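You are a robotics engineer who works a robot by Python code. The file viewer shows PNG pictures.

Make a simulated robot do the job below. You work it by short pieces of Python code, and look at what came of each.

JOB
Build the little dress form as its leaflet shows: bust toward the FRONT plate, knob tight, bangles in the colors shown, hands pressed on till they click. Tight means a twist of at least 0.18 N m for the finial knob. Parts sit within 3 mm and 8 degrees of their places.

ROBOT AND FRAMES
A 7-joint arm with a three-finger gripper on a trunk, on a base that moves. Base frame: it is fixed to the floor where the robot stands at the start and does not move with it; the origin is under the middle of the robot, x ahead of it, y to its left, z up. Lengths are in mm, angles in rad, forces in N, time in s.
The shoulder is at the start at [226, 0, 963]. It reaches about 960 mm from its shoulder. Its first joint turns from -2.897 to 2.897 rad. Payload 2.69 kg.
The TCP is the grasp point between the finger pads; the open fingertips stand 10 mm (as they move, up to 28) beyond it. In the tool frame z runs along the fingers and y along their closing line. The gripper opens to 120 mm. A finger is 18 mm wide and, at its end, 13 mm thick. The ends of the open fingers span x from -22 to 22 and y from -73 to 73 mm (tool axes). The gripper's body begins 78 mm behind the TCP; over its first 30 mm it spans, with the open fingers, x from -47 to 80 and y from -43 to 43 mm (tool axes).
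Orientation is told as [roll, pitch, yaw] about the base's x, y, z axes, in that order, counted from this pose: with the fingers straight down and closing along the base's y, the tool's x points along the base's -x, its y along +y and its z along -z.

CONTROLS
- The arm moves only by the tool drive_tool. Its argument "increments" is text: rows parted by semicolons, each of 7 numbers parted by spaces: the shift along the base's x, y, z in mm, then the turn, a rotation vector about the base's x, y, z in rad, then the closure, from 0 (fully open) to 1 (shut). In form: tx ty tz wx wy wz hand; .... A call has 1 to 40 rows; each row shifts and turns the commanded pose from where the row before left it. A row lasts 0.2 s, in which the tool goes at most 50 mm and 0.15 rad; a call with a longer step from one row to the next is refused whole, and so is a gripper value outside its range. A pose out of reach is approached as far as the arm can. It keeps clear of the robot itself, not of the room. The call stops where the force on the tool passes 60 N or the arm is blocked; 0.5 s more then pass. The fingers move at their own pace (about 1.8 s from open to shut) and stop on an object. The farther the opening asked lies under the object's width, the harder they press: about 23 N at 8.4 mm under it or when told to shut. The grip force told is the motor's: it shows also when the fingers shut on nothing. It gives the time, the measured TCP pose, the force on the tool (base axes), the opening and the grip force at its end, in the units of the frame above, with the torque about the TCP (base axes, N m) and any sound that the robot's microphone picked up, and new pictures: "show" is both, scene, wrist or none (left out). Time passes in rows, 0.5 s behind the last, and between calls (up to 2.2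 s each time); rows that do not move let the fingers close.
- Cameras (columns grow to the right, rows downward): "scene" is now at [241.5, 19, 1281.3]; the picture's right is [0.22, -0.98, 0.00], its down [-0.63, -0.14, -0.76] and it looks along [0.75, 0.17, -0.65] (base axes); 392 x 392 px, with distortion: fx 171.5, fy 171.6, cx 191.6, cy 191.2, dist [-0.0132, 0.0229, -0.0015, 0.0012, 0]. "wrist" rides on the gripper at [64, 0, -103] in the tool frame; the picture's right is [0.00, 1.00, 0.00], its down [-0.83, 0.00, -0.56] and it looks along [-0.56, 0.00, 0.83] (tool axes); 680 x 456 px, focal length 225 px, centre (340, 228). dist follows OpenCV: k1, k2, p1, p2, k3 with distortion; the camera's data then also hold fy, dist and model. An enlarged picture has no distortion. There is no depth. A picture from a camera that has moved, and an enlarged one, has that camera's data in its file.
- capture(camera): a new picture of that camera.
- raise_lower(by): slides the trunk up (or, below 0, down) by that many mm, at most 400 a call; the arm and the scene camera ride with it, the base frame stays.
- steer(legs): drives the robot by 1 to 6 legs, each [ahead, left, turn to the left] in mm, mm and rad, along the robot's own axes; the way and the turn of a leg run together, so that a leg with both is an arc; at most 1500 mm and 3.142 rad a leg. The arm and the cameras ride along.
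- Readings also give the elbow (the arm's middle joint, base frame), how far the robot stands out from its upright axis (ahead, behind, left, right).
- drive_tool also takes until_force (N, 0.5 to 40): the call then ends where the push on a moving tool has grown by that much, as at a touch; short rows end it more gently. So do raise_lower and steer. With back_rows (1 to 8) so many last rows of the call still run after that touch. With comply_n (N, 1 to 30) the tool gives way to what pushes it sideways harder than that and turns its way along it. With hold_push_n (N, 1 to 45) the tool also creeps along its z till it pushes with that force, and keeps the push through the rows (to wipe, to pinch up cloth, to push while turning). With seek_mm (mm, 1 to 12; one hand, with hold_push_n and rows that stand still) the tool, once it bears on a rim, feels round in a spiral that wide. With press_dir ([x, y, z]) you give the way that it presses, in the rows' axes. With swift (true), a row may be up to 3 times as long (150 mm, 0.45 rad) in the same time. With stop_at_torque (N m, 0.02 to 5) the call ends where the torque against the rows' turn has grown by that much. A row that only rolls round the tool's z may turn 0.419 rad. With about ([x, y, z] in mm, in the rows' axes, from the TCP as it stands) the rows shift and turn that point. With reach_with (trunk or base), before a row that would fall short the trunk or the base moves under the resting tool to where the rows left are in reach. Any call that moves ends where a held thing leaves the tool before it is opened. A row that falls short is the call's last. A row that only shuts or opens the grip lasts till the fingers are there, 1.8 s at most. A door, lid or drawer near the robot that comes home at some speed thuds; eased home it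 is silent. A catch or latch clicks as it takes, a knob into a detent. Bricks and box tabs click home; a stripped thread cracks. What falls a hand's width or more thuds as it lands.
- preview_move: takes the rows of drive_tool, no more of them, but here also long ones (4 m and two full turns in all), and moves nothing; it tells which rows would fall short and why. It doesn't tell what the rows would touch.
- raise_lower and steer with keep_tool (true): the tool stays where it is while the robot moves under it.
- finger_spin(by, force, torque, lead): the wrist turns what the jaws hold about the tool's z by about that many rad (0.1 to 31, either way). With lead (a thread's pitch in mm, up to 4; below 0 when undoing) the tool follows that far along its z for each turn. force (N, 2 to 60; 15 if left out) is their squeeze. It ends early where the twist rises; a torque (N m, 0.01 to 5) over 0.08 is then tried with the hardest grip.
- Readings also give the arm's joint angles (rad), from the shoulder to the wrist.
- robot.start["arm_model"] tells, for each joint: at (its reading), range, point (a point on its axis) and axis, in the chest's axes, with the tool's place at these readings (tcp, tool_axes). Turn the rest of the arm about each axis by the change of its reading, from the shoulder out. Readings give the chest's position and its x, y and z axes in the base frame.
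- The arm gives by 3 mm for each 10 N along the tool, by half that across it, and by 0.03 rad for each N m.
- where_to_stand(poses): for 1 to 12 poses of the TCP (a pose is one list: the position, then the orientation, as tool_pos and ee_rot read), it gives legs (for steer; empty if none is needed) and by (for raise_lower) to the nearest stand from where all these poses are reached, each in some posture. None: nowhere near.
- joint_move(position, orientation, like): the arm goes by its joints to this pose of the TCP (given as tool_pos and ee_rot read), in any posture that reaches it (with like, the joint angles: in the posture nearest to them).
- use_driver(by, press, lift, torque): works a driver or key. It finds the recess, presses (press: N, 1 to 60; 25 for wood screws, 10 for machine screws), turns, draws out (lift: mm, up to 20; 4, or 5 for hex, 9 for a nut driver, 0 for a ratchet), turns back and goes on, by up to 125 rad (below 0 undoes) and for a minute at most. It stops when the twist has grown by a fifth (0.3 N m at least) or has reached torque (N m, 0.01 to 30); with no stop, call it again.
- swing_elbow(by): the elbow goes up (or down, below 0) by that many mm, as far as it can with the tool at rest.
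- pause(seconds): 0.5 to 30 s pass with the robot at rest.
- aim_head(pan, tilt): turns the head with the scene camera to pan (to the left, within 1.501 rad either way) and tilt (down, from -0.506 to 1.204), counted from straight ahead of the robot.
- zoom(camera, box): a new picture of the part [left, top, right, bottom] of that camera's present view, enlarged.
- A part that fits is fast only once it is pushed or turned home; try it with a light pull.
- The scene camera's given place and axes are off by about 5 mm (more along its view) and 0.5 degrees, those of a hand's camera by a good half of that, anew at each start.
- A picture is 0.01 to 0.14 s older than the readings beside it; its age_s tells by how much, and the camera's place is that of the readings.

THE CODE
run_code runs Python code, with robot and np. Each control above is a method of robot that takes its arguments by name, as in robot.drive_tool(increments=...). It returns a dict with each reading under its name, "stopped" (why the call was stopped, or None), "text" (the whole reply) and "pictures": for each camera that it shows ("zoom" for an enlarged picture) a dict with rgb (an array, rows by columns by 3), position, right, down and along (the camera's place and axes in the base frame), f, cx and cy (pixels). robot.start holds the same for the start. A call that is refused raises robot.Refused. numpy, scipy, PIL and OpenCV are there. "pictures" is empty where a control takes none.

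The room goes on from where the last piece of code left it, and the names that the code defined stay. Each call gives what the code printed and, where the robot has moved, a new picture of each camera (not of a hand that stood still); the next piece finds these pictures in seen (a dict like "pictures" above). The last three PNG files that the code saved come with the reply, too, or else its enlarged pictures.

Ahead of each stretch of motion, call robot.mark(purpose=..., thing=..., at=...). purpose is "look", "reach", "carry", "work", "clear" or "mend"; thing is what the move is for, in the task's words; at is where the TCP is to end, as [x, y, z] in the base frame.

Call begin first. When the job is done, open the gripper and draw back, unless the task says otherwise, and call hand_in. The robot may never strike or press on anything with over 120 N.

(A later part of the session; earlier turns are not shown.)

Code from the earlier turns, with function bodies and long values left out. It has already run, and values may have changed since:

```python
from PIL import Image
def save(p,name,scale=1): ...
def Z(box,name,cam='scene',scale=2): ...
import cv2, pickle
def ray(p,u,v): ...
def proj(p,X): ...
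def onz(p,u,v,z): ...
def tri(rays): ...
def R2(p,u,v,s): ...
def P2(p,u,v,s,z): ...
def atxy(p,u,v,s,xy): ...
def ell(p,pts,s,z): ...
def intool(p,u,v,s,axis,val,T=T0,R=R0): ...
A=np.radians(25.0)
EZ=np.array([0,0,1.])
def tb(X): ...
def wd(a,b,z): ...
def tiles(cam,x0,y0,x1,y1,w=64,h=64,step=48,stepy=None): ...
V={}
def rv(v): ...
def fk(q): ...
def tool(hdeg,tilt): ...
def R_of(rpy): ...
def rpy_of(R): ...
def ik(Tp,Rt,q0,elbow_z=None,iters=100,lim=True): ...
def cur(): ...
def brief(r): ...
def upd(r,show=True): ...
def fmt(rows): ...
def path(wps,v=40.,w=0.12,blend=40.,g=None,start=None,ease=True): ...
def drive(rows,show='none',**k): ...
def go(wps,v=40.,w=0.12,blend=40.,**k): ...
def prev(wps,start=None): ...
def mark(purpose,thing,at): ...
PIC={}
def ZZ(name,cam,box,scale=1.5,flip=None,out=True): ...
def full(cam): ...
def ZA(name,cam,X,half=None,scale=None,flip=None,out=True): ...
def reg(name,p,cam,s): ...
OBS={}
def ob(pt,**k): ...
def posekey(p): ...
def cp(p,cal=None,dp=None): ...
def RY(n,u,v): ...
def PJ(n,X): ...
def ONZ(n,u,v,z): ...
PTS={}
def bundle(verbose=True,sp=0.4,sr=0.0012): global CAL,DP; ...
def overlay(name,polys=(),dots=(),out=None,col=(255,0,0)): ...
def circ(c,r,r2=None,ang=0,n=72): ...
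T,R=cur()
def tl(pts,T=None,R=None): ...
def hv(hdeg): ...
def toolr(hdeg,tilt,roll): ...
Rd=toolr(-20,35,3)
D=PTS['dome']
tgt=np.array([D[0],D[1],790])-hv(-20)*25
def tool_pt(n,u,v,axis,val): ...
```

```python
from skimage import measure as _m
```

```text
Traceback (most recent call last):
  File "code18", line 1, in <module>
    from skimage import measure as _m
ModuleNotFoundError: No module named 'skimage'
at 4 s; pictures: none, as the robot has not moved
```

```python
def blob(n,u,v,rad,thr=None,dark=True,ch=None,up=3):
    "contour (display px) of the dark/bright blob at u,v"
    p=PIC[n]; s=p['s']; im=p['rgb'].astype(np.float32); g=im.mean(2) if ch is None else ch(im)
    k=s*up; g=cv2.resize(g,None,fx=k,fy=k,interpolation=cv2.INTER_CUBIC); g=cv2.GaussianBlur(g,(0,0),up*0.6)
    x0=max(0,int((u-rad)*up)); y0=max(0,int((v-rad)*up)); w=g[y0:int((v+rad)*up),x0:int((u+rad)*up)]
    c=w[int(v*up)-y0,int(u*up)-x0]
    if thr is None: thr=(c+np.median(np.r_[w[0],w[-1],w[:,0],w[:,-1]]))/2
    m=((w<thr) if dark else (w>thr)).astype(np.uint8)
    _,lab=cv2.connectedComponents(m); m=(lab==lab[int(v*up)-y0,int(u*up)-x0]).astype(np.uint8)
    cs,_=cv2.findContours(m,cv2.RETR_EXTERNAL,cv2.CHAIN_APPROX_NONE); c=max(cs,key=len)[:,0].astype(float)
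    return (c+[x0+0.5,y0+0.5])/up
def backz(n,uv,z):
    q=cp(n); uv=np.array(uv,float)/q['s']; d=q['along']+np.outer((uv[:,0]-q['cx'])/q['f'],q['right'])+np.outer((uv[:,1]-q['cy'])/q['f'],q['down'])
    return q['position']+d*((z-q['position'][2])/d[:,2])[:,None]
def fitc(X):
    Am=np.c_[2*X[:,0],2*X[:,1],np.ones(len(X))]; m=X.mean(0); Y=X-m; Am=np.c_[2*Y[:,0],2*Y[:,1],np.ones(len(X))]
    s=np.linalg.lstsq(Am,Y[:,0]**2+Y[:,1]**2,rcond=None)[0]; r=np.sqrt(s[2]+s[0]**2+s[1]**2); c=m+[s[0],s[1],0]
    return c,r,np.std(np.linalg.norm((X-c)[:,:2],axis=1))
def holec(n,u,v,rad,z,**k):
    c,r,e=fitc(backz(n,blob(n,u,v,rad,**k),z)); uv=PJ(n,c)[0]; print(n,'centre',tb(c).round(2),'dia',round(2*r,2),'rms',round(e,2),uv.round(1)); return tuple(uv)
def diagx(q):
    q=np.c_[np.array(q,float),np.ones(4)]; x=np.cross(np.cross(q[0],q[2]),np.cross(q[1],q[3])); return tuple(x[:2]/x[2])
for n,(u,v,rad) in dict(w2b=(508,117,90),w1d=(501,301,70),wa=(650,457,32),sc=(356,595,45)).items(): OBS['dome'][n]=holec(n,u,v,rad,744)
del OBS['dome']['w1a'], OBS['dome']['sd']
ob('neck',w2c=(289,381.5)); ob('cap',w2c=(688.5,353)); ob('gold',w2c=(686,457))
ob('barF',w2c=diagx([(914,358),(959,351),(990,365),(944,373)]))
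ob('waist',w2d=diagx([(499,301),(538,266),(622,250),(590,283)]),sd=(191,172))
bundle()
D=PTS['dome']
for z in (718,720,722): print(z,fitc(backz('w2b',[(200,527),(290,595),(400,629),(510,639),(620,626),(720,588),(810,525)],z)),D)
```

```text
w2b centre [  49.42 -169.56  744.  ] dia 17.72 rms 0.05 [507.6 115.8]
w1d centre [  47.89 -170.18  744.  ] dia 17.48 rms 0.05 [500.  301.1]
wa centre [  48.23 -170.4   744.  ] dia 16.84 rms 0.12 [650.6 457.9]
sc centre [  47.62 -170.3   744.  ] dia 17.11 rms 0.07 [356.4 596.2]
dome [  46.7 -168.9  746.7] sd [2.7 2.4 2.9] res [0.6, 0.7, 0.6, 0.7]
barN [   7.6 -298.5  741.1] sd [3.2 2.7 3.6] res [0.5, 0.3, 0.7]
barM [  90.7 -292.2  742.8] sd [3.5 2.6 3.4] res [0.4, 0.9, 1.2]
barF [ 173.8 -286.4  744.3] sd [3.  2.5 2.8] res [0.4, 0.5, 0.6]
knob [ -71.  -282.4  759.4] sd [2.6 2.7 3.3] res [0.4, 0.8, 1.2]
gold [ 176.5 -221.9  731.2] sd [2.9 2.5 2.8] res [0.3, 0.6, 0.3]
cap [ 251.6 -251.7  730.2] sd [3.3 2.5 2.9] res [0.2, 0.5, 0.4]
neck [ 193.  -142.1  756.4] sd [2.5 2.4 2.6] res [0.6, 0.8, 0.7]
hips [352.7 -30.4 821. ] sd [3.2 2.7 2.6] res [0.4, 0.4]
bust [ 364.4 -225.4  835.4] sd [3.8 2.5 2.6] res [0.2, 0.3]
pl1 [-56.4  29.6 737.1] sd [2.1 2.3 2.9] res [0.4, 0.4]
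pl2 [-57.5 -30.4 737.9] sd [2.2 2.3 2.9] res [0.2, 0.4, 0.8]
pl3 [-76.  -30.2 736.1] sd [2.2 2.3 3. ] res [0.1, 0.5, 0.6]
pl4 [-75.9  29.5 736.3] sd [2.1 2.3 2.9] res [0.3, 0.2]
washer [138.4 139.9 732.9] sd [2.7 3.3 3.1] res [0.1, 0.1]
rackBR [185.6 196.5 733.9] sd [2.7 3.6 3.1] res [0.1, 0.1]
el1 [ 82.2 356.4 766.8] sd [2.7 3.9 3.2] res [0.0, 0.0]
el2 [157.5 356.  766.3] sd [3.  4.1 3.2] res [0.0, 0.1]
waist [161.1  15.6 736.6] sd [2.1 2.5 2.6] res [0.2, 0.4]
scene [-0.643  2.477  2.024] [3.334 2.877 6.972] [2.713 2.443 2.499] 
wrist [-0.435  2.303 -0.156] [ 0.365 -3.072  0.981] [2.249 2.162 1.699]
('scene', np.float64(241.4), np.float64(18.9), np.float64(1281.3)) [ 0. -0.  0.] [ 0.  -0.1 -0. ]
('scene', np.float64(241.5), np.float64(19.0), np.float64(1281.3)) [-0.  0. -0.] [ 0.1  0.  -0.1]
('wrist', np.float64(423.1), np.float64(-179.7), np.float64(1073.8)) [-0.  -0.2 -0. ] [-1.  -0.3  0.3]
('wrist', np.float64(594.6), np.float64(-137.9), np.float64(952.0)) [0.  0.5 0.1] [0.7 0.7 0.4]
('wrist', np.float64(720.4), np.float64(-127.6), np.float64(837.8)) [-0.  -0.2 -0.1] [ 0.2 -0.2 -0.5]
718 (array([ 857.658, -111.386,  718.   ]), np.float64(49.53071513518337), np.float64(0.09741698255819525)) [ 855.678 -112.304  746.694]
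720 (array([ 855.418, -111.663,  720.   ]), np.float64(48.71811241087949), np.float64(0.0958187559789328)) [ 855.678 -112.304  746.694]
722 (array([ 853.178, -111.941,  722.   ]), np.float64(47.90550968657453), np.float64(0.09422052939961793)) [ 855.678 -112.304  746.694]
at 4 s; pictures: none, as the robot has not moved
```

```python
def ext(w): u=w/2-22.1; return 28-(48.6-np.sqrt(48.6**2-u*u))
def lowest(R,w):
    e=ext(w); P=np.array([[x,s*w/2+s*t,e] for x,s in ((22,1),(-22,1),(9,-1),(-9,-1)) for t in (0,10)]); return (P@R.T)[:,2].min()
print(lowest(Rd,112.7),lowest(Rd,100))
Gd=np.array([D[0],D[1],0])-hv(-20)*4.6+Rd[:,1]*(-0.5); Gd[2]=0
rows=path([(Gd+[0,0,762],Rd),(Gd+[0,0,750],Rd)],v=20,blend=8)
r=drive(rows)
T,R=cur()
rows=[[0,0,-1.5,0,0,0,0.06]]*9
r=drive(rows,until_force=2.5,show='wrist')
print(r['text'])
```

```text
-21.00682688676205 -25.68571928297428
t 5.5 tb [  41.8 -169.   751.5] rot [0.06, -0.614, 0.052] F [0.0, 0.1, 0.6] M [-0.01, -0.04, 0.0] open 112.7 gf 0.0 stop None
   q [1.159, 1.491, -1.553, 1.777, -1.946, 1.058, -2.52] elbow [-449. -159.  933.] trunk [-540.0, 74.0] {"joints allow a turn about the tool's z of": [6.283, -0.524]}
t 7.9 tb [  42.  -167.6  739.4] rot [0.062, -0.614, 0.05] F [0.7, -0.1, 1.1] M [0.05, 0.03, 0.04] open 112.7 gf 0.1 stop stopped in row 9: the force on the tool changed by as much as was asked; the commanded pose now lies on the row's line, as far along as the tool got
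   q [1.157, 1.477, -1.571, 1.772, -1.962, 1.042, -2.519] elbow [-450. -157.  930.] trunk [-540.0, 73.0] {"joints allow a turn about the tool's z of": [6.283, -0.524], 'stopped in row 9': "the force on the tool changed by as much as was asked; the commanded pose now lies on the row's line, as far along as the tool got"}
time: 7.9
tool_pos: [850.9, -113.2, 739.4]
ee_rot: [0.062, -0.614, 0.05]
force: [0.7, -0.1, 1.1]
ft_torque: [0.05, 0.03, 0.04]
opening: 112.7
gripper_force: 0.1
joint angles: [1.157, 1.477, -1.571, 1.772, -1.962, 1.042, -2.519]
elbow: [400.0, -311.5, 929.8]
joints allow a turn about the tool's z of: [6.283, -0.524]
trunk travel left (down, up): [-540.0, 73.0]
robot x, y, heading: [0.9, 0.0, -0.002]
stands out: [872.0, 306.0, 306.0, 383.0]
chest position: [125.7, 0.4, 963.1]
chest axes: [[1.0, 0.0, 0.0001], [0.0, 1.0, 0.0], [-0.0001, 0.0, 1.0]]
head pan, tilt: [0.218, 0.702]
stopped in row 9: the force on the tool changed by as much as was asked; the commanded pose now lies on the row's line, as far along as the tool got
at 8 s; pictures: scene, wrist
```

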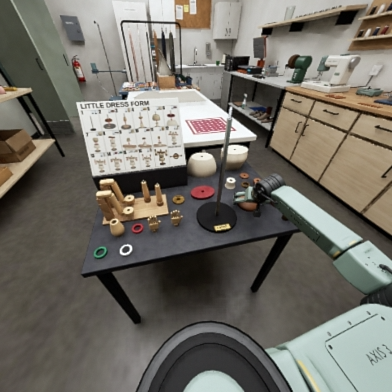

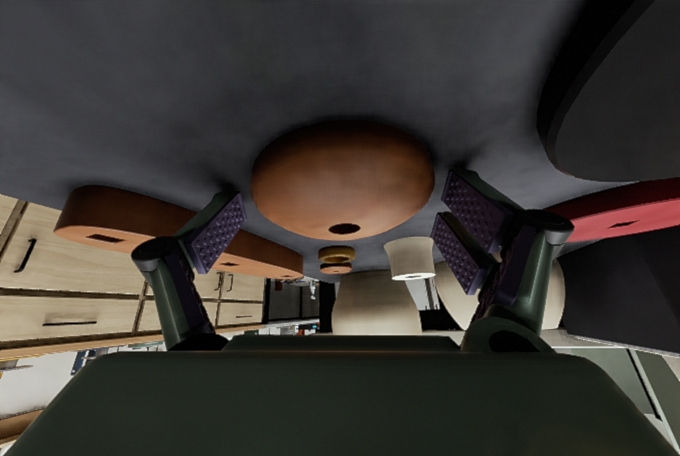

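```python
ZZ('w3a','wrist',[215,100,475,274],1.5)
OBS['dome']['w3a']=holec('w3a',*PJ('w3a',PTS['dome'])[0],85,746)
T,R=cur()
mark('reach','brown dome (step 2)',T+[0,0,5.3])
lat=Rd[:,1]*0.5
r=drive([[lat[0],lat[1],5.3,0,0,0,0.06],[0,0,0,0,0,0,0.10],[0,0,0,0,0,0,0.26],[0,0,0,0,0,0,0.26]],show='none')
ZZ('w3b','wrist',[215,100,475,274],1.5)
```

```text
w3a centre [  47.04 -169.25  746.  ] dia 17.03 rms 0.13 [512.1 176.3]
t 9.4 tb [  43.4 -166.8  747.7] rot [0.067, -0.616, 0.049] F [-0.9, -0.4, 3.0] M [0.16, 0.05, 0.06] open 98.8 gf 21.3 stop None
   q [1.155, 1.485, -1.56, 1.772, -1.944, 1.049, -2.524] elbow [-449. -160.  931.] trunk [-540.0, 73.0] {'mean force': [-0.95, -0.26, 1.55], "joints allow a turn about the tool's z of": [6.283, -0.524]}
at 9 s; pictures: scene, wrist, w3a.png, w3b.png
```

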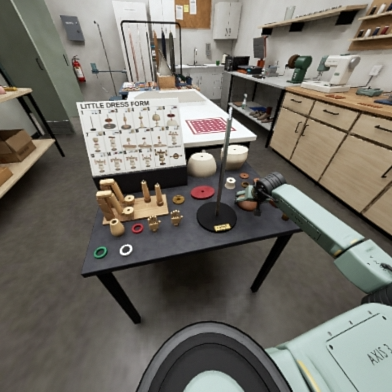

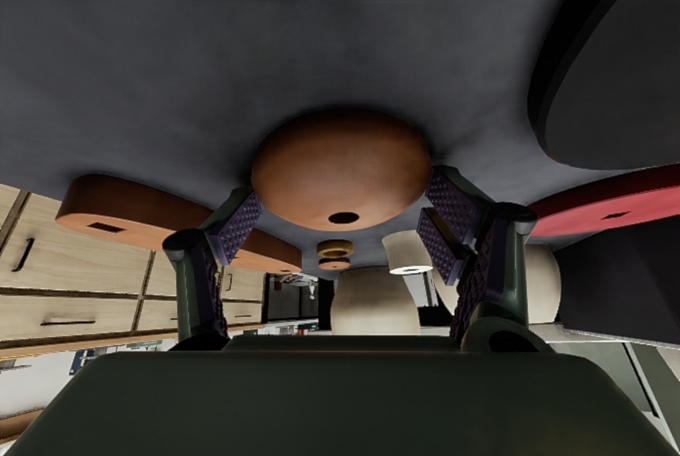

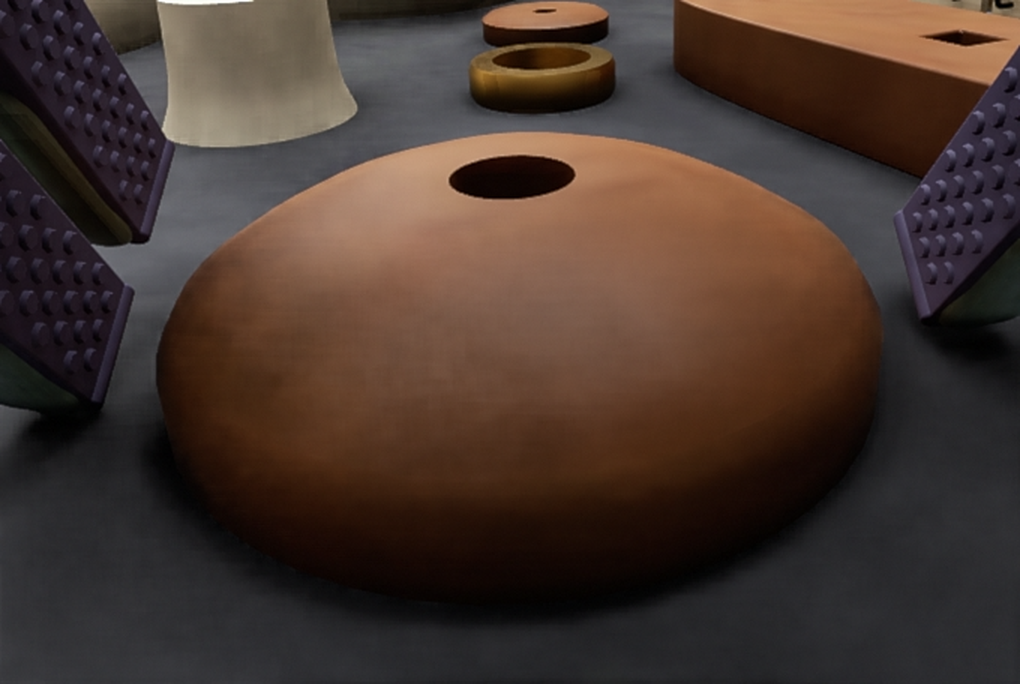

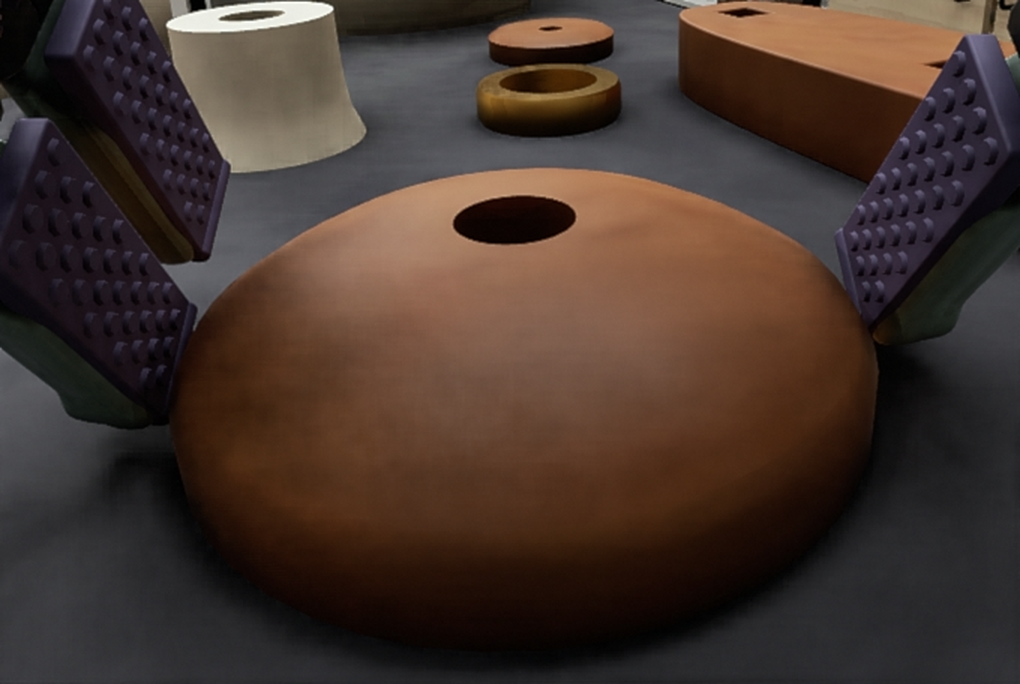

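```python
T,R=cur()
mark('carry','brown dome (step 2)',wd(-5,0,1200))
r=go([(T+[0,0,45],None)],v=18,show='none')
ZZ('w3c','wrist',[215,100,475,274],1.5)
```

```text
t 10.7 tb [  42.1 -167.2  774.7] rot [0.064, -0.612, 0.05] F [-0.7, 1.0, 0.5] M [-0.01, -0.01, -0.02] open 88.3 gf 0.0 stop stopped in row 5: the held thing left the tool; the commanded pose is now the measured one
   q [1.154, 1.529, -1.525, 1.777, -1.899, 1.079, -2.522] elbow [-449. -158.  951.] trunk [-540.0, 74.0] {"joints allow a turn about the tool's z of": [6.283, -0.524], 'stopped in row 5': 'the held thing left the tool; the commanded pose is now the measured one'}
at 11 s; pictures: scene, wrist, w3c.png
```

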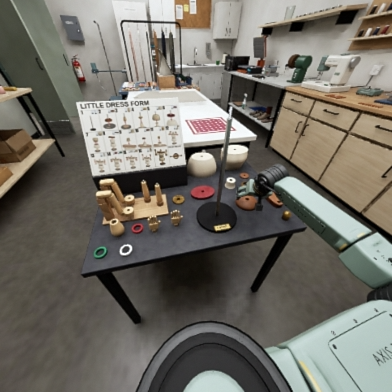

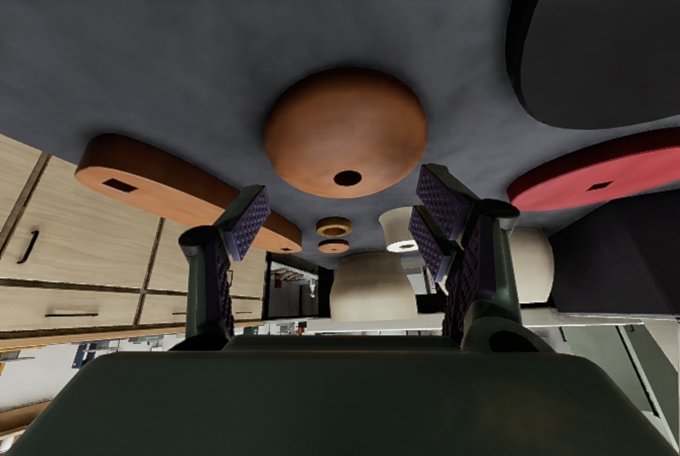

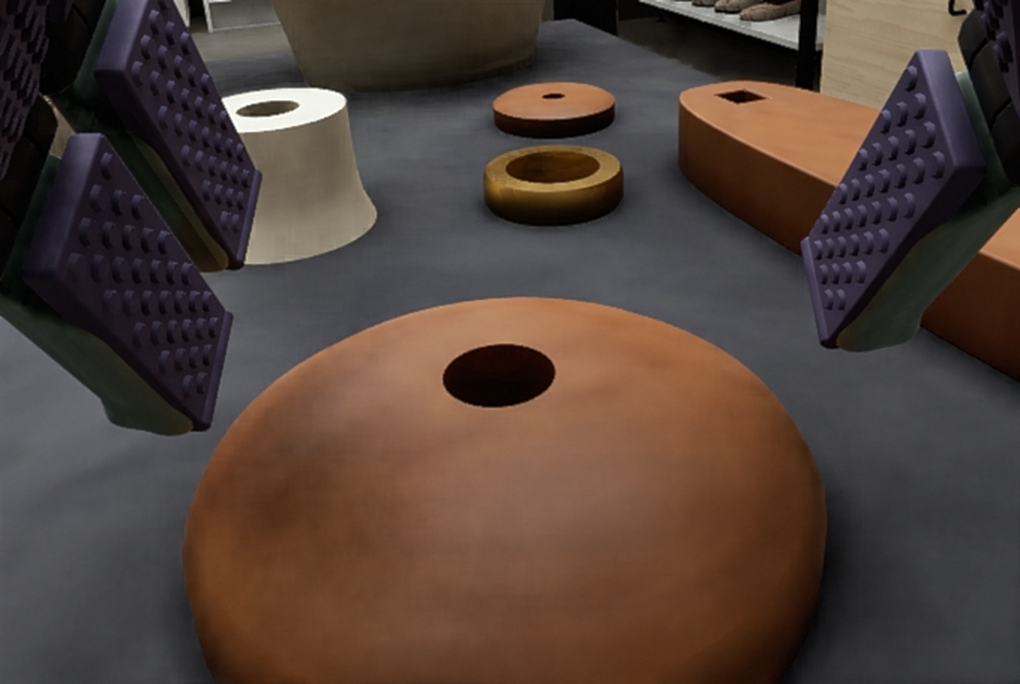

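```python
ob('cap',w3a=(545,10.5),w3b=(550,28.5),w3c=(553.5,96)); ob('neck',w3b=(253.5,15.5),w3c=(268,108.5)); ob('gold',w3a=(543,58),w3b=(548,80),w3c=(553,166)); ob('barF',w3b=(740,12),w3c=(738.5,96.5))
bundle()
D=PTS['dome']
def silmask(n):
    im=PIC[n]['rgb'].astype(np.float32); im=cv2.resize(im,None,fx=1.5,fy=1.5,interpolation=cv2.INTER_CUBIC); im=cv2.GaussianBlur(im,(0,0),1)
    return ((im[...,0]-im[...,2])>np.maximum(3,0.12*im[...,0]))
for n in ('w3a','w2b'):
    m=silmask(n); out=[]
    for z in range(718,748,2):
        best=0
        for rr in np.arange(54,5,-0.25):
            uv=PJ(n,circ([D[0],D[1],z],rr,n=120)).astype(int); ok=(uv[:,0]>=0)&(uv[:,0]<m.shape[1])&(uv[:,1]>=0)&(uv[:,1]<m.shape[0])
            if m[uv[ok,1],uv[ok,0]].mean()>0.93: best=rr;break
        out.append((z,float(best)))
    print(n,out)
overlay('w3a',[circ([D[0],D[1],z],r) for z,r in ((720,50),(724,50),(728,50))],[D])
holec('w3c',499,375,80,D[2])
```

```text
dome [  48.2 -169.4  745. ] sd [2.3 2.3 2.2] res [0.5, 0.6, 0.5, 0.5, 0.1]
barN [   8.7 -299.4  739.7] sd [3.2 2.6 3.3] res [0.6, 0.4, 0.8]
barM [  92.5 -293.3  741.2] sd [3.4 2.5 3. ] res [0.3, 0.9, 1.2]
barF [ 175.8 -287.1  742.9] sd [2.6 2.4 2.3] res [0.2, 0.1, 2.0, 1.9, 0.7]
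knob [ -70.4 -283.   758.2] sd [2.5 2.6 3. ] res [0.4, 0.8, 1.2]
gold [ 179.5 -223.1  729.1] sd [2.6 2.4 2.2] res [0.3, 0.5, 1.3, 0.6, 0.3, 0.8]
cap [ 254.2 -252.6  728.7] sd [2.8 2.4 2.3] res [0.2, 0.4, 0.3, 0.3, 0.6, 0.8]
neck [ 195.1 -142.4  755. ] sd [2.3 2.3 2.1] res [0.6, 0.6, 0.8, 1.2, 1.0]
hips [355.5 -30.1 819.9] sd [2.9 2.5 2.2] res [0.4, 0.4]
bust [ 367.4 -226.1  834.5] sd [3.4 2.4 2.2] res [0.2, 0.2]
pl1 [-55.6  30.  735.5] sd [2.1 2.3 2.6] res [0.4, 0.3]
pl2 [-56.7 -30.3 736.2] sd [2.2 2.2 2.6] res [0.2, 0.4, 0.7]
pl3 [-75.3 -30.2 734.5] sd [2.1 2.2 2.6] res [0.1, 0.5, 0.6]
pl4 [-75.2  29.8 734.6] sd [2.1 2.3 2.6] res [0.3, 0.3]
washer [140.  140.9 731.3] sd [2.6 3.2 2.8] res [0.1, 0.1]
rackBR [187.4 197.7 732.4] sd [2.6 3.5 2.8] res [0.1, 0.1]
el1 [ 84.1 358.4 764.6] sd [2.7 3.6 2.7] res [0.1, 0.1]
el2 [159.9 358.1 764.2] sd [2.9 3.7 2.7] res [0.0, 0.0]
waist [162.5  16.2 735.4] sd [2.  2.4 2.2] res [0.4, 0.8]
scene [-1.094  3.472  0.561] [4.405 2.204 6.73 ] [2.637 2.409 2.324] 
wrist [-0.58   1.605  0.263] [-0.278 -3.019  0.975] [2.243 2.023 1.681]
('scene', np.float64(241.4), np.float64(18.9), np.float64(1281.3)) [ 0. -0.  0.] [ 0.  -0.1 -0. ]
('scene', np.float64(241.5), np.float64(19.0), np.float64(1281.3)) [-0.  0. -0.] [ 0.1 -0.  -0.1]
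('wrist', np.float64(423.1), np.float64(-179.7), np.float64(1073.8)) [-0.  -0.2  0. ] [-1.2 -0.4  0.4]
('wrist', np.float64(594.6), np.float64(-137.9), np.float64(952.0)) [0.1 0.5 0.1] [0.8 0.5 0.7]
('wrist', np.float64(720.4), np.float64(-127.6), np.float64(837.8)) [ 0.2 -0.2 -0.2] [ 0.4  0.1 -0.3]
('wrist', np.float64(740.0), np.float64(-126.7), np.float64(787.5)) [-0.   0.3  0.1] [ 0.1 -0.1  0.4]
('wrist', np.float64(740.3), np.float64(-124.4), np.float64(822.7)) [-0.  -0.  -0.4] [-0.1  1.   0.1]
('wrist', np.float64(740.9), np.float64(-125.5), np.float64(794.0)) [-0.2 -0.4  0.4] [-0.  -0.9 -1. ]
w3a [(718, 49.5), (720, 50.75), (722, 51.0), (724, 51.0), (726, 50.75), (728, 50.25), (730, 49.25), (732, 48.0), (734, 45.25), (736, 42.25), (738, 38.75), (740, 35.0), (742, 29.75), (744, 24.0), (746, 18.0)]
w2b [(718, 49.25), (720, 50.25), (722, 50.5), (724, 50.5), (726, 50.5), (728, 50.0), (730, 49.25), (732, 47.75), (734, 45.0), (736, 42.0), (738, 38.5), (740, 35.25), (742, 31.75), (744, 28.25), (746, 24.75)]
w3c centre [  53.14 -165.03  744.96] dia 17.52 rms 0.06 [499.1 374.2]
at 11 s; pictures: w3a.png
```

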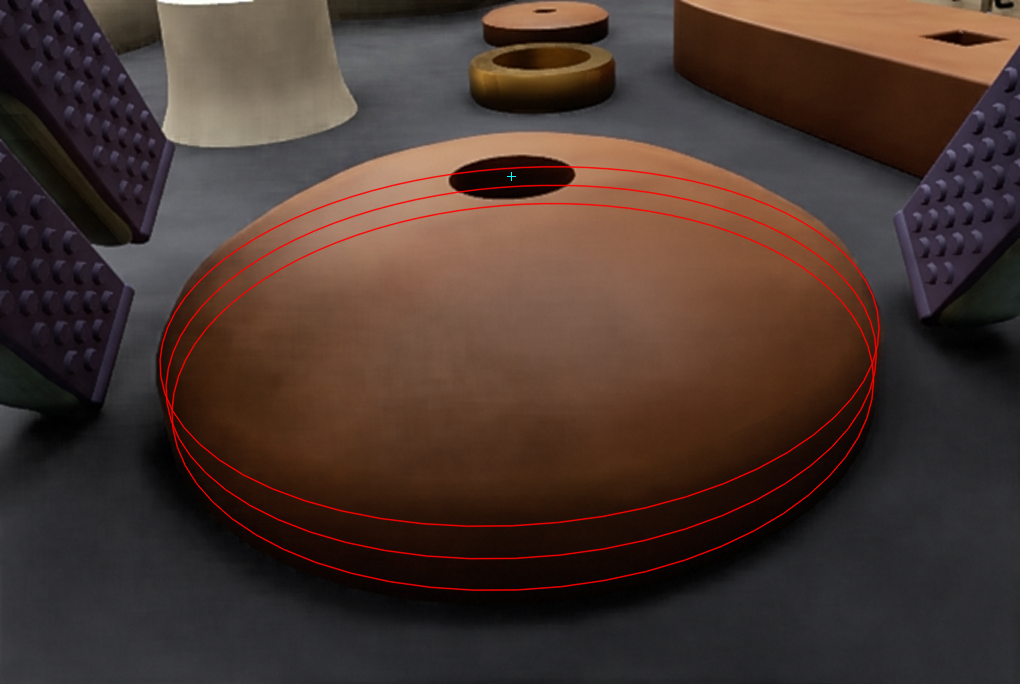

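```python
Dn=ONZ('w3c',499.1,374.2,PTS['dome'][2]); print(tb(Dn))
ZT=718.6
th=27; Rd=toolr(-20,th,3.0); e=ext(99)
corner=(Rd@np.array([9,-49.5,e]))@hv(-20); print(corner,lowest(Rd,99),[(Rd@np.array(c))[2] for c in ([22,49.5,e],[9,-49.5,e],[4,49.5,e],[-4,49.5,e])])
side=np.cross(EZ,hv(-20))
Gd=Dn-hv(-20)*(corner-3.5)-side*((Rd@np.array([9,0,e]))@side-0.5); Gd[2]=ZT-lowest(Rd,99)
print(tb(Gd))
mark('mend','brown dome (step 2)',Gd)
T,R=cur()
r=go([(np.r_[Gd[:2],768],Rd,0.08),(Gd,Rd,0.08)],v=12,w=0.06,blend=6)
print(r['tool_pos']-Gd)
ZZ('w4a','wrist',[215,100,475,274],1.5)
holec('w4a',*PJ('w4a',Dn)[0],85,Dn[2])
```

```text
[  53.138 -165.02   744.962]
0.851804807144982 -24.76966331818893 [np.float64(-24.76966331818893), np.float64(-24.057134806247667), np.float64(-16.60903353050673), np.float64(-12.982086958203526)]
[  55.413 -166.513  743.37 ]
t 12.4 tb [  55.7 -165.8  743.8] rot [0.056, -0.473, 0.064] F [-0.1, 0.7, 0.2] M [0.01, -0.01, 0.03] open 110.8 gf 0.1 stop None
   q [1.047, 1.534, -1.56, 1.628, -1.799, 1.148, -2.595] elbow [-407. -160.  948.] trunk [-540.0, 74.0] {"joints allow a turn about the tool's z of": [6.283, -0.349]}
[-0.093  0.793  0.43 ]
w4a centre [  55.09 -165.81  744.96] dia 17.86 rms 0.05 [524.6 232.2]
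at 12 s; pictures: scene, wrist, w4a.png
```

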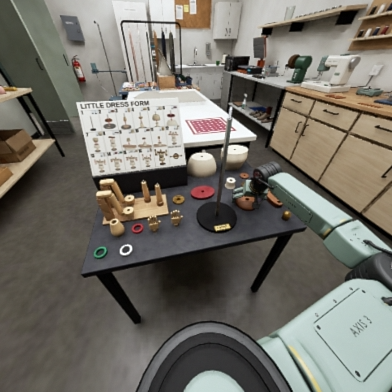

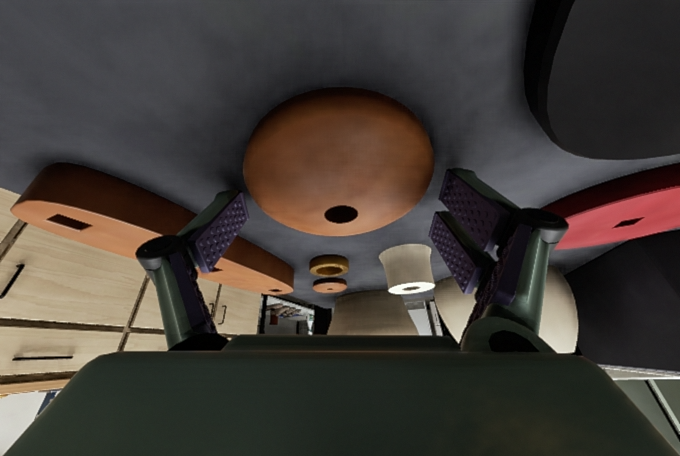

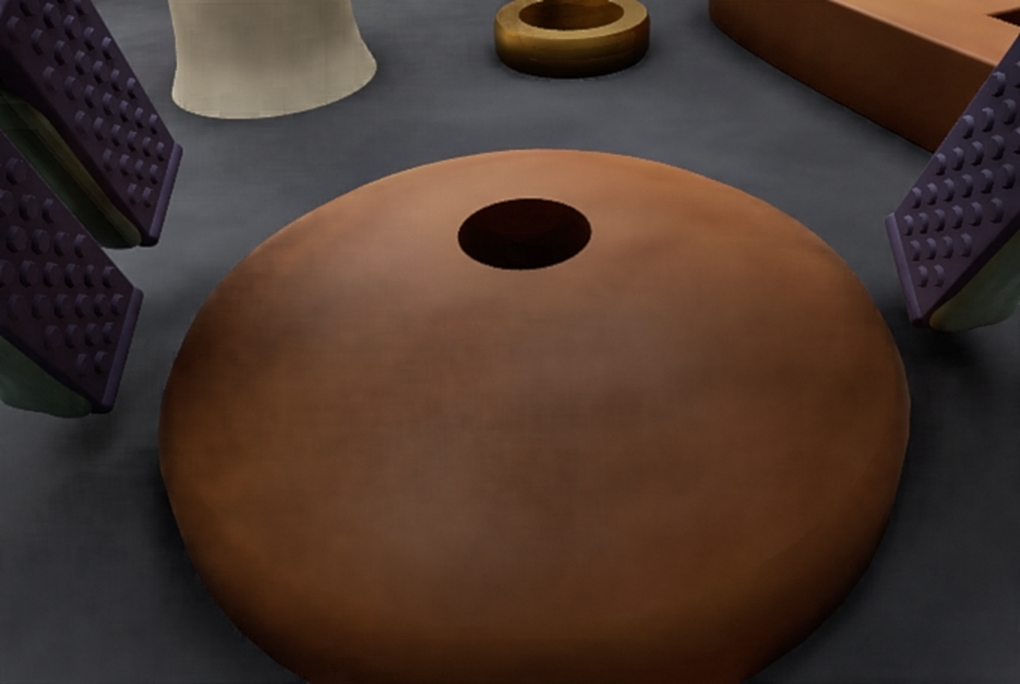

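```python
s_=side*-1.2
r=drive([[s_[0],s_[1],-0.3,0,0,0,0.11],[0,0,0,0,0,0,0.26],[0,0,0,0,0,0,0.26]])
ZZ('w4b','wrist',[215,75,475,249],1.5)
mark('carry','brown dome (step 2)',wd(-5,0,1200))
r=drive([[0,0,2,0,0,0,0.26],[0,0,5,0,0,0,0.26],[0,0,6,0,0,0,0.26],[0,0,3,0,0,0,0.26]])
ZZ('w4c','wrist',[215,75,475,249],1.5)
```

```text
t 13.3 tb [  55.1 -167.4  743.3] rot [0.056, -0.473, 0.064] F [0.0, -0.2, 0.2] M [-0.02, 0.01, -0.01] open 99.4 gf 22.6 stop None
   q [1.047, 1.534, -1.56, 1.627, -1.799, 1.147, -2.599] elbow [-410. -156.  951.] trunk [-540.0, 74.0] {'mean force': [0.45, -0.18, -0.15], "joints allow a turn about the tool's z of": [6.283, -0.349]}
t 14.4 tb [  55.9 -166.2  760.1] rot [0.058, -0.473, 0.064] F [0.6, 0.0, -1.1] M [0.03, -0.03, 0.02] open 99.4 gf 22.9 stop None
   q [1.047, 1.557, -1.539, 1.627, -1.775, 1.166, -2.602] elbow [-409. -153.  962.] trunk [-540.0, 74.0] {"joints allow a turn about the tool's z of": [6.283, -0.349]}
at 14 s; pictures: scene, wrist, w4b.png, w4c.png
```

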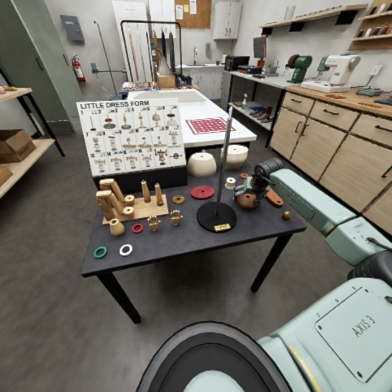

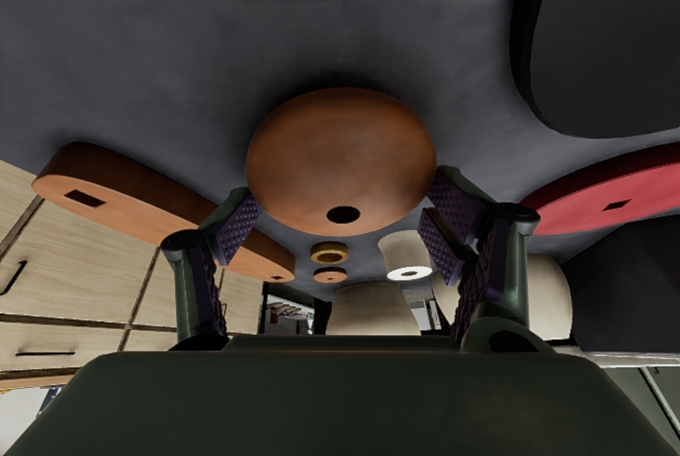

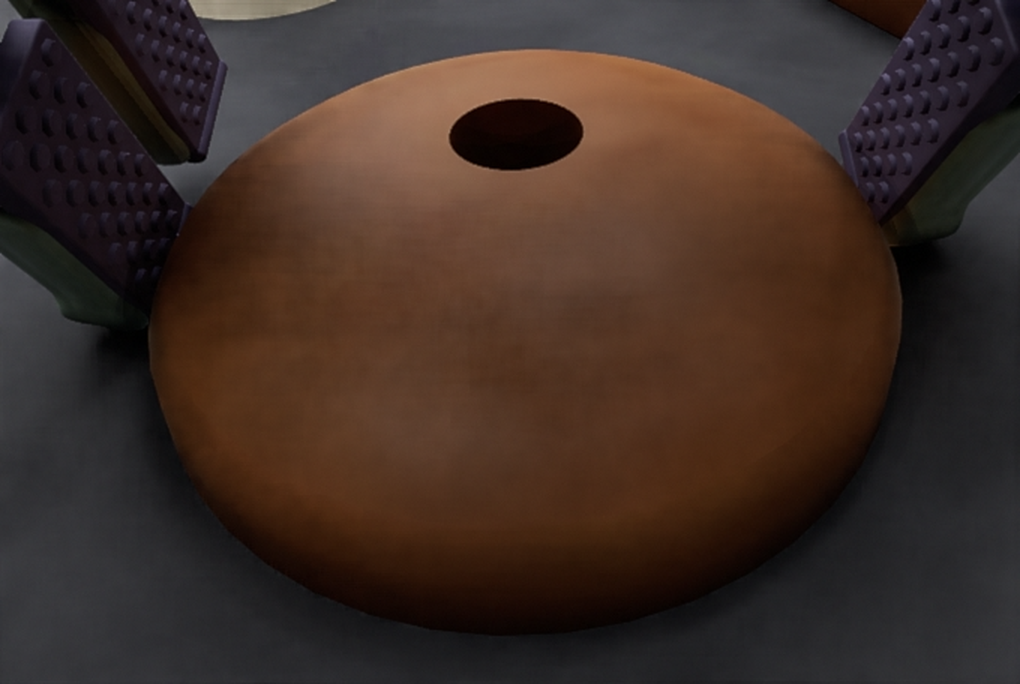

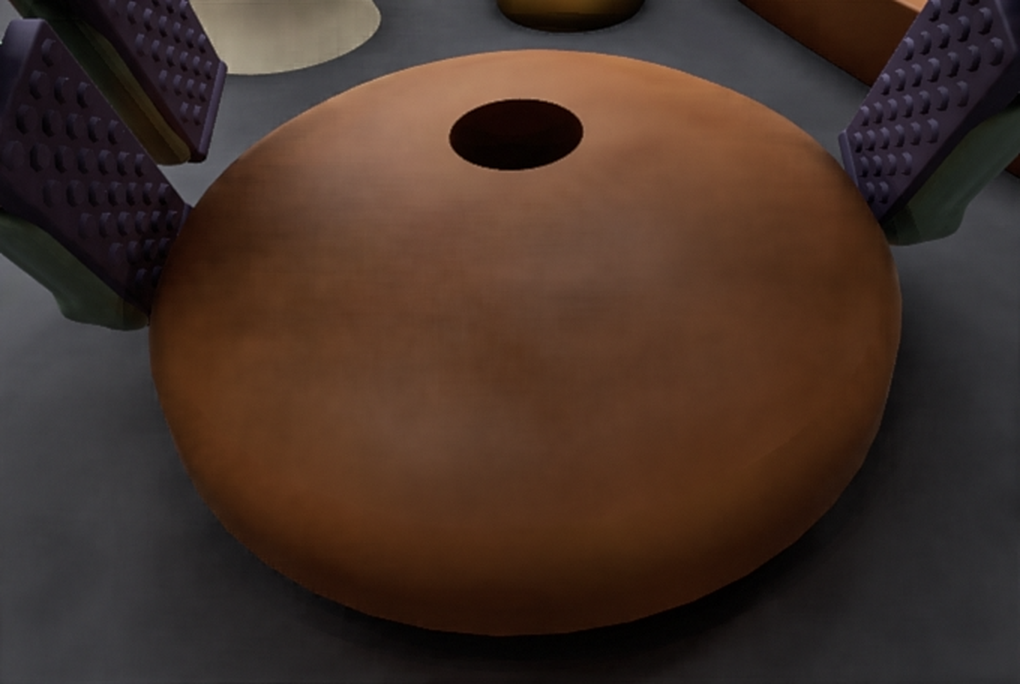

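```python
Hd=holec('w4b',516,134,85,745.6); 
p=PIC['w4b']; Xh=ONZ('w4b',*Hd,745.6); HOLE=p['R'].T@(Xh-p['T']); UP=p['R'].T@EZ; print(HOLE,UP)
r=upd(robot.raise_lower(by=72))
T,R=cur()
prev([(wd(10,-120,1100),Rd),(wd(-30,-100,1185),Rd),(wd(0,0,1205),Rd),(wd(0,0,760),Rd)])
r=go([(wd(25,-140,1020),Rd),(wd(-35,-105,1180),Rd)],v=38,show='both')
```

```text
w4b centre [  51.5 -165.4  745.6] dia 16.97 rms 0.07 [516.2 132.6]
[ 2.6    0.742 -3.879] [-0.456  0.05  -0.889]
t 15.9 tb [  55.6 -167.1  829.7] rot [0.056, -0.473, 0.064] F [-0.5, -0.5, -2.4] M [0.03, 0.03, 0.0] open 99.4 gf 22.9 stop None
   q [1.045, 1.546, -1.538, 1.627, -1.785, 1.169, -2.602] elbow [-406. -154. 1028.] trunk [-612.0, 2.0] {}
every row is in reach
t 18.6 tb [ -35.1 -105.  1182.3] rot [0.058, -0.472, 0.061] F [0.8, -0.2, -0.5] M [-0.01, 0.0, 0.0] open 99.4 gf 22.9 stop None
   q [1.103, 1.962, -0.979, 1.553, -1.349, 1.696, -2.595] elbow [-436. -126. 1191.] trunk [-612.0, 2.0] {"joints allow a turn about the tool's z of": [2.269, -0.349]}
at 19 s; pictures: scene, wrist
```

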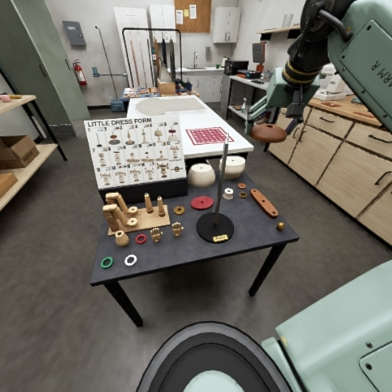

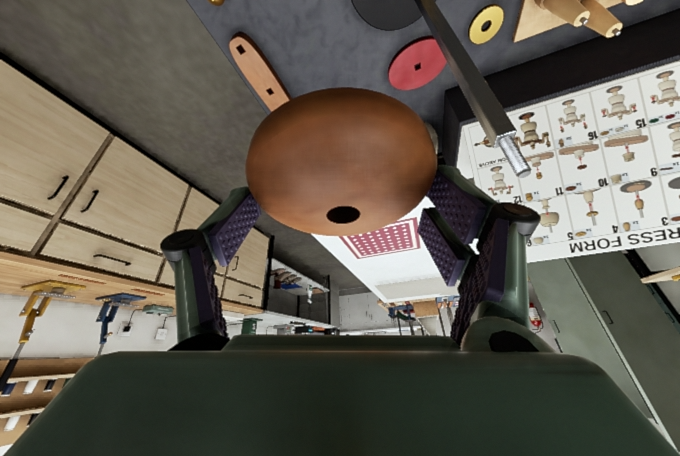

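```python
ZZ('w5a','wrist',[455,110,570,187],1.5)
ZA('s1a','scene',wd(0,0,1130))
ZZ('w5b','wrist',[380,0,630,110],1.5)
ZZ('w5c','wrist',[200,0,340,115],1.5,out=False)
```

```text
at 19 s; pictures: w5a.png, s1a.png, w5b.png
```

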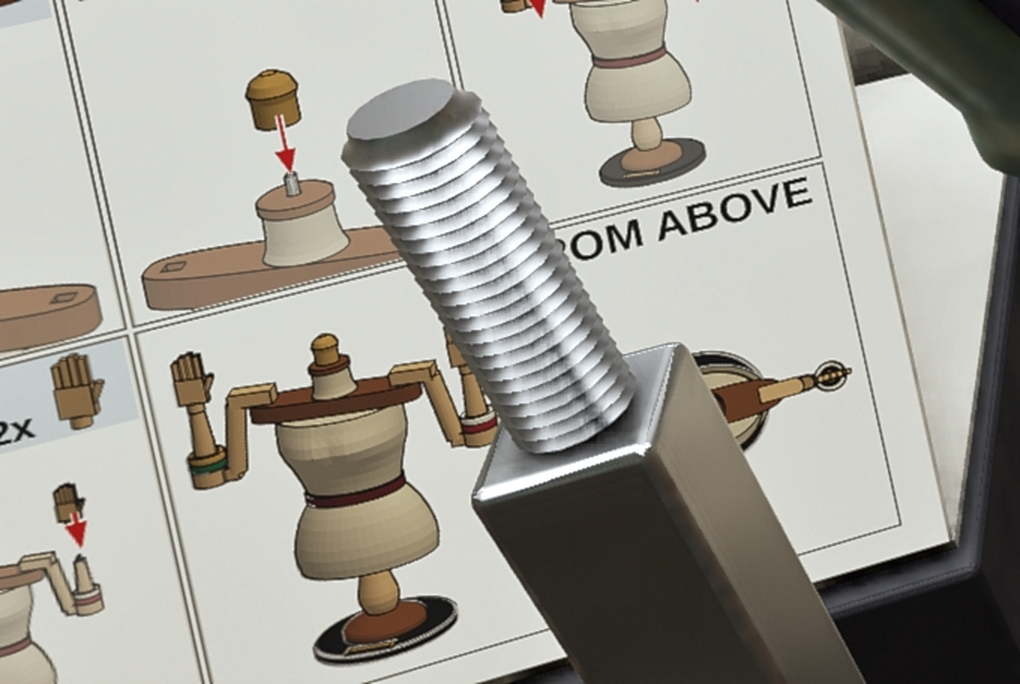

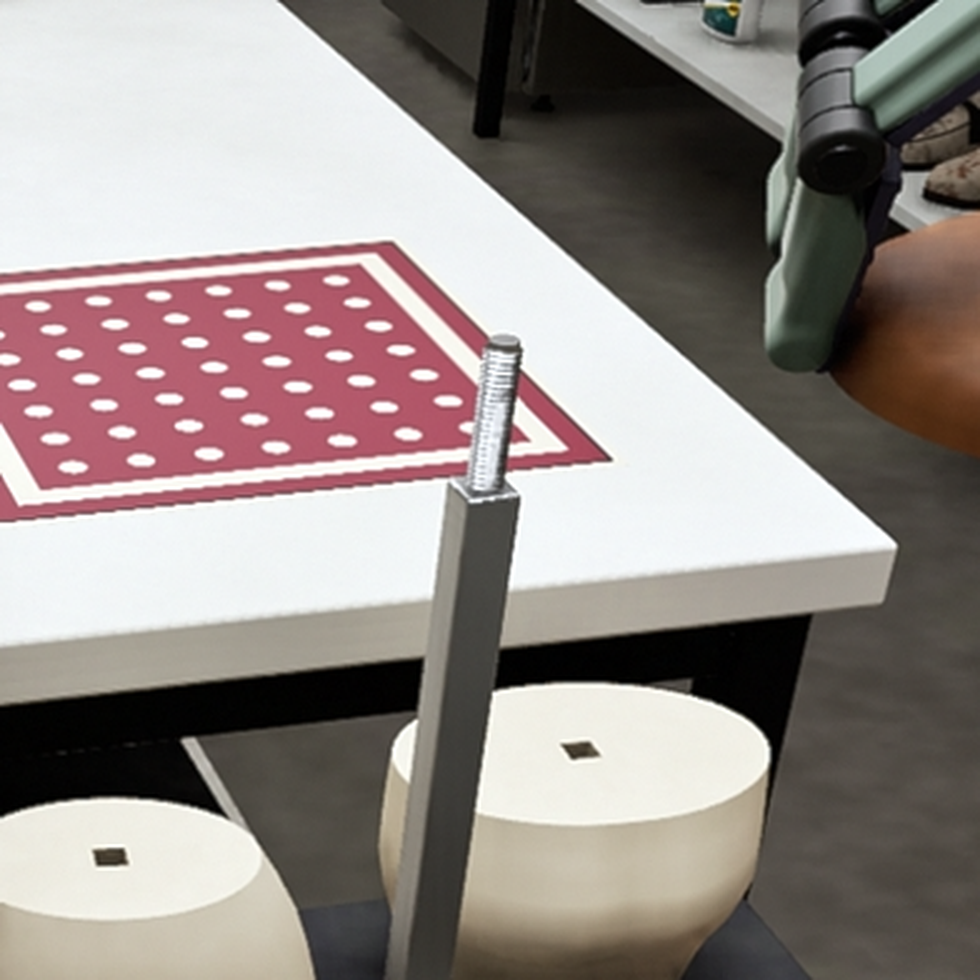

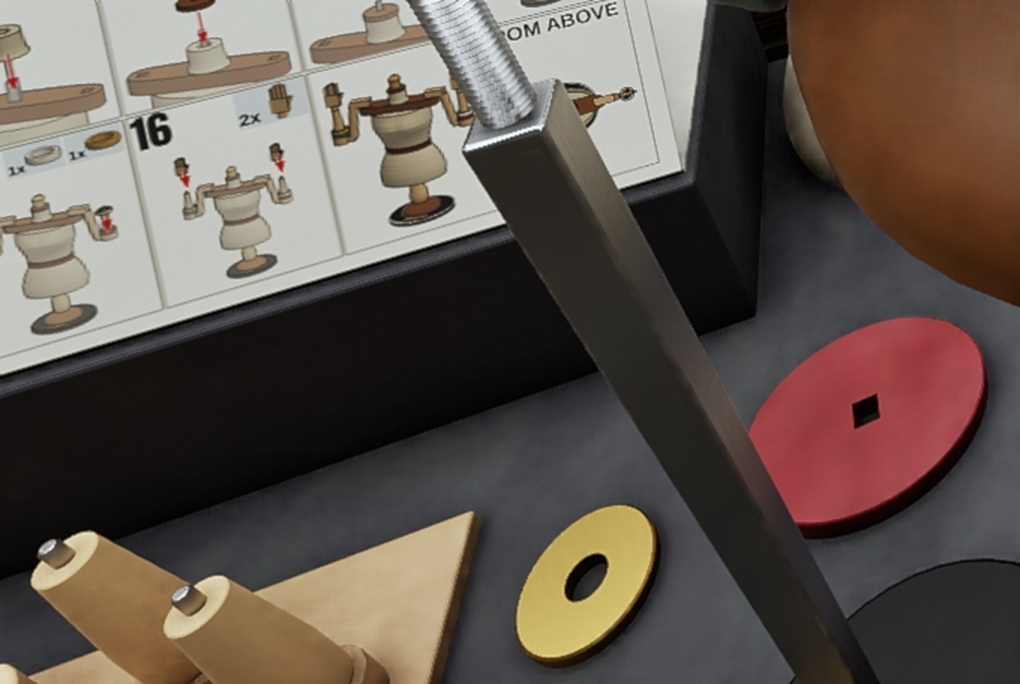

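```python
ZZ('s1b','scene',[185,185,255,255],2.5)
ZZ('s1c','scene',[222,170,292,240],2.5)
save(PIC['w5c'],'w5c.png',1.5)
V['s1']=tiles('scene',80,110,300,280)
```

```text
at 19 s; pictures: s1b.png, s1c.png, w5c.png
```

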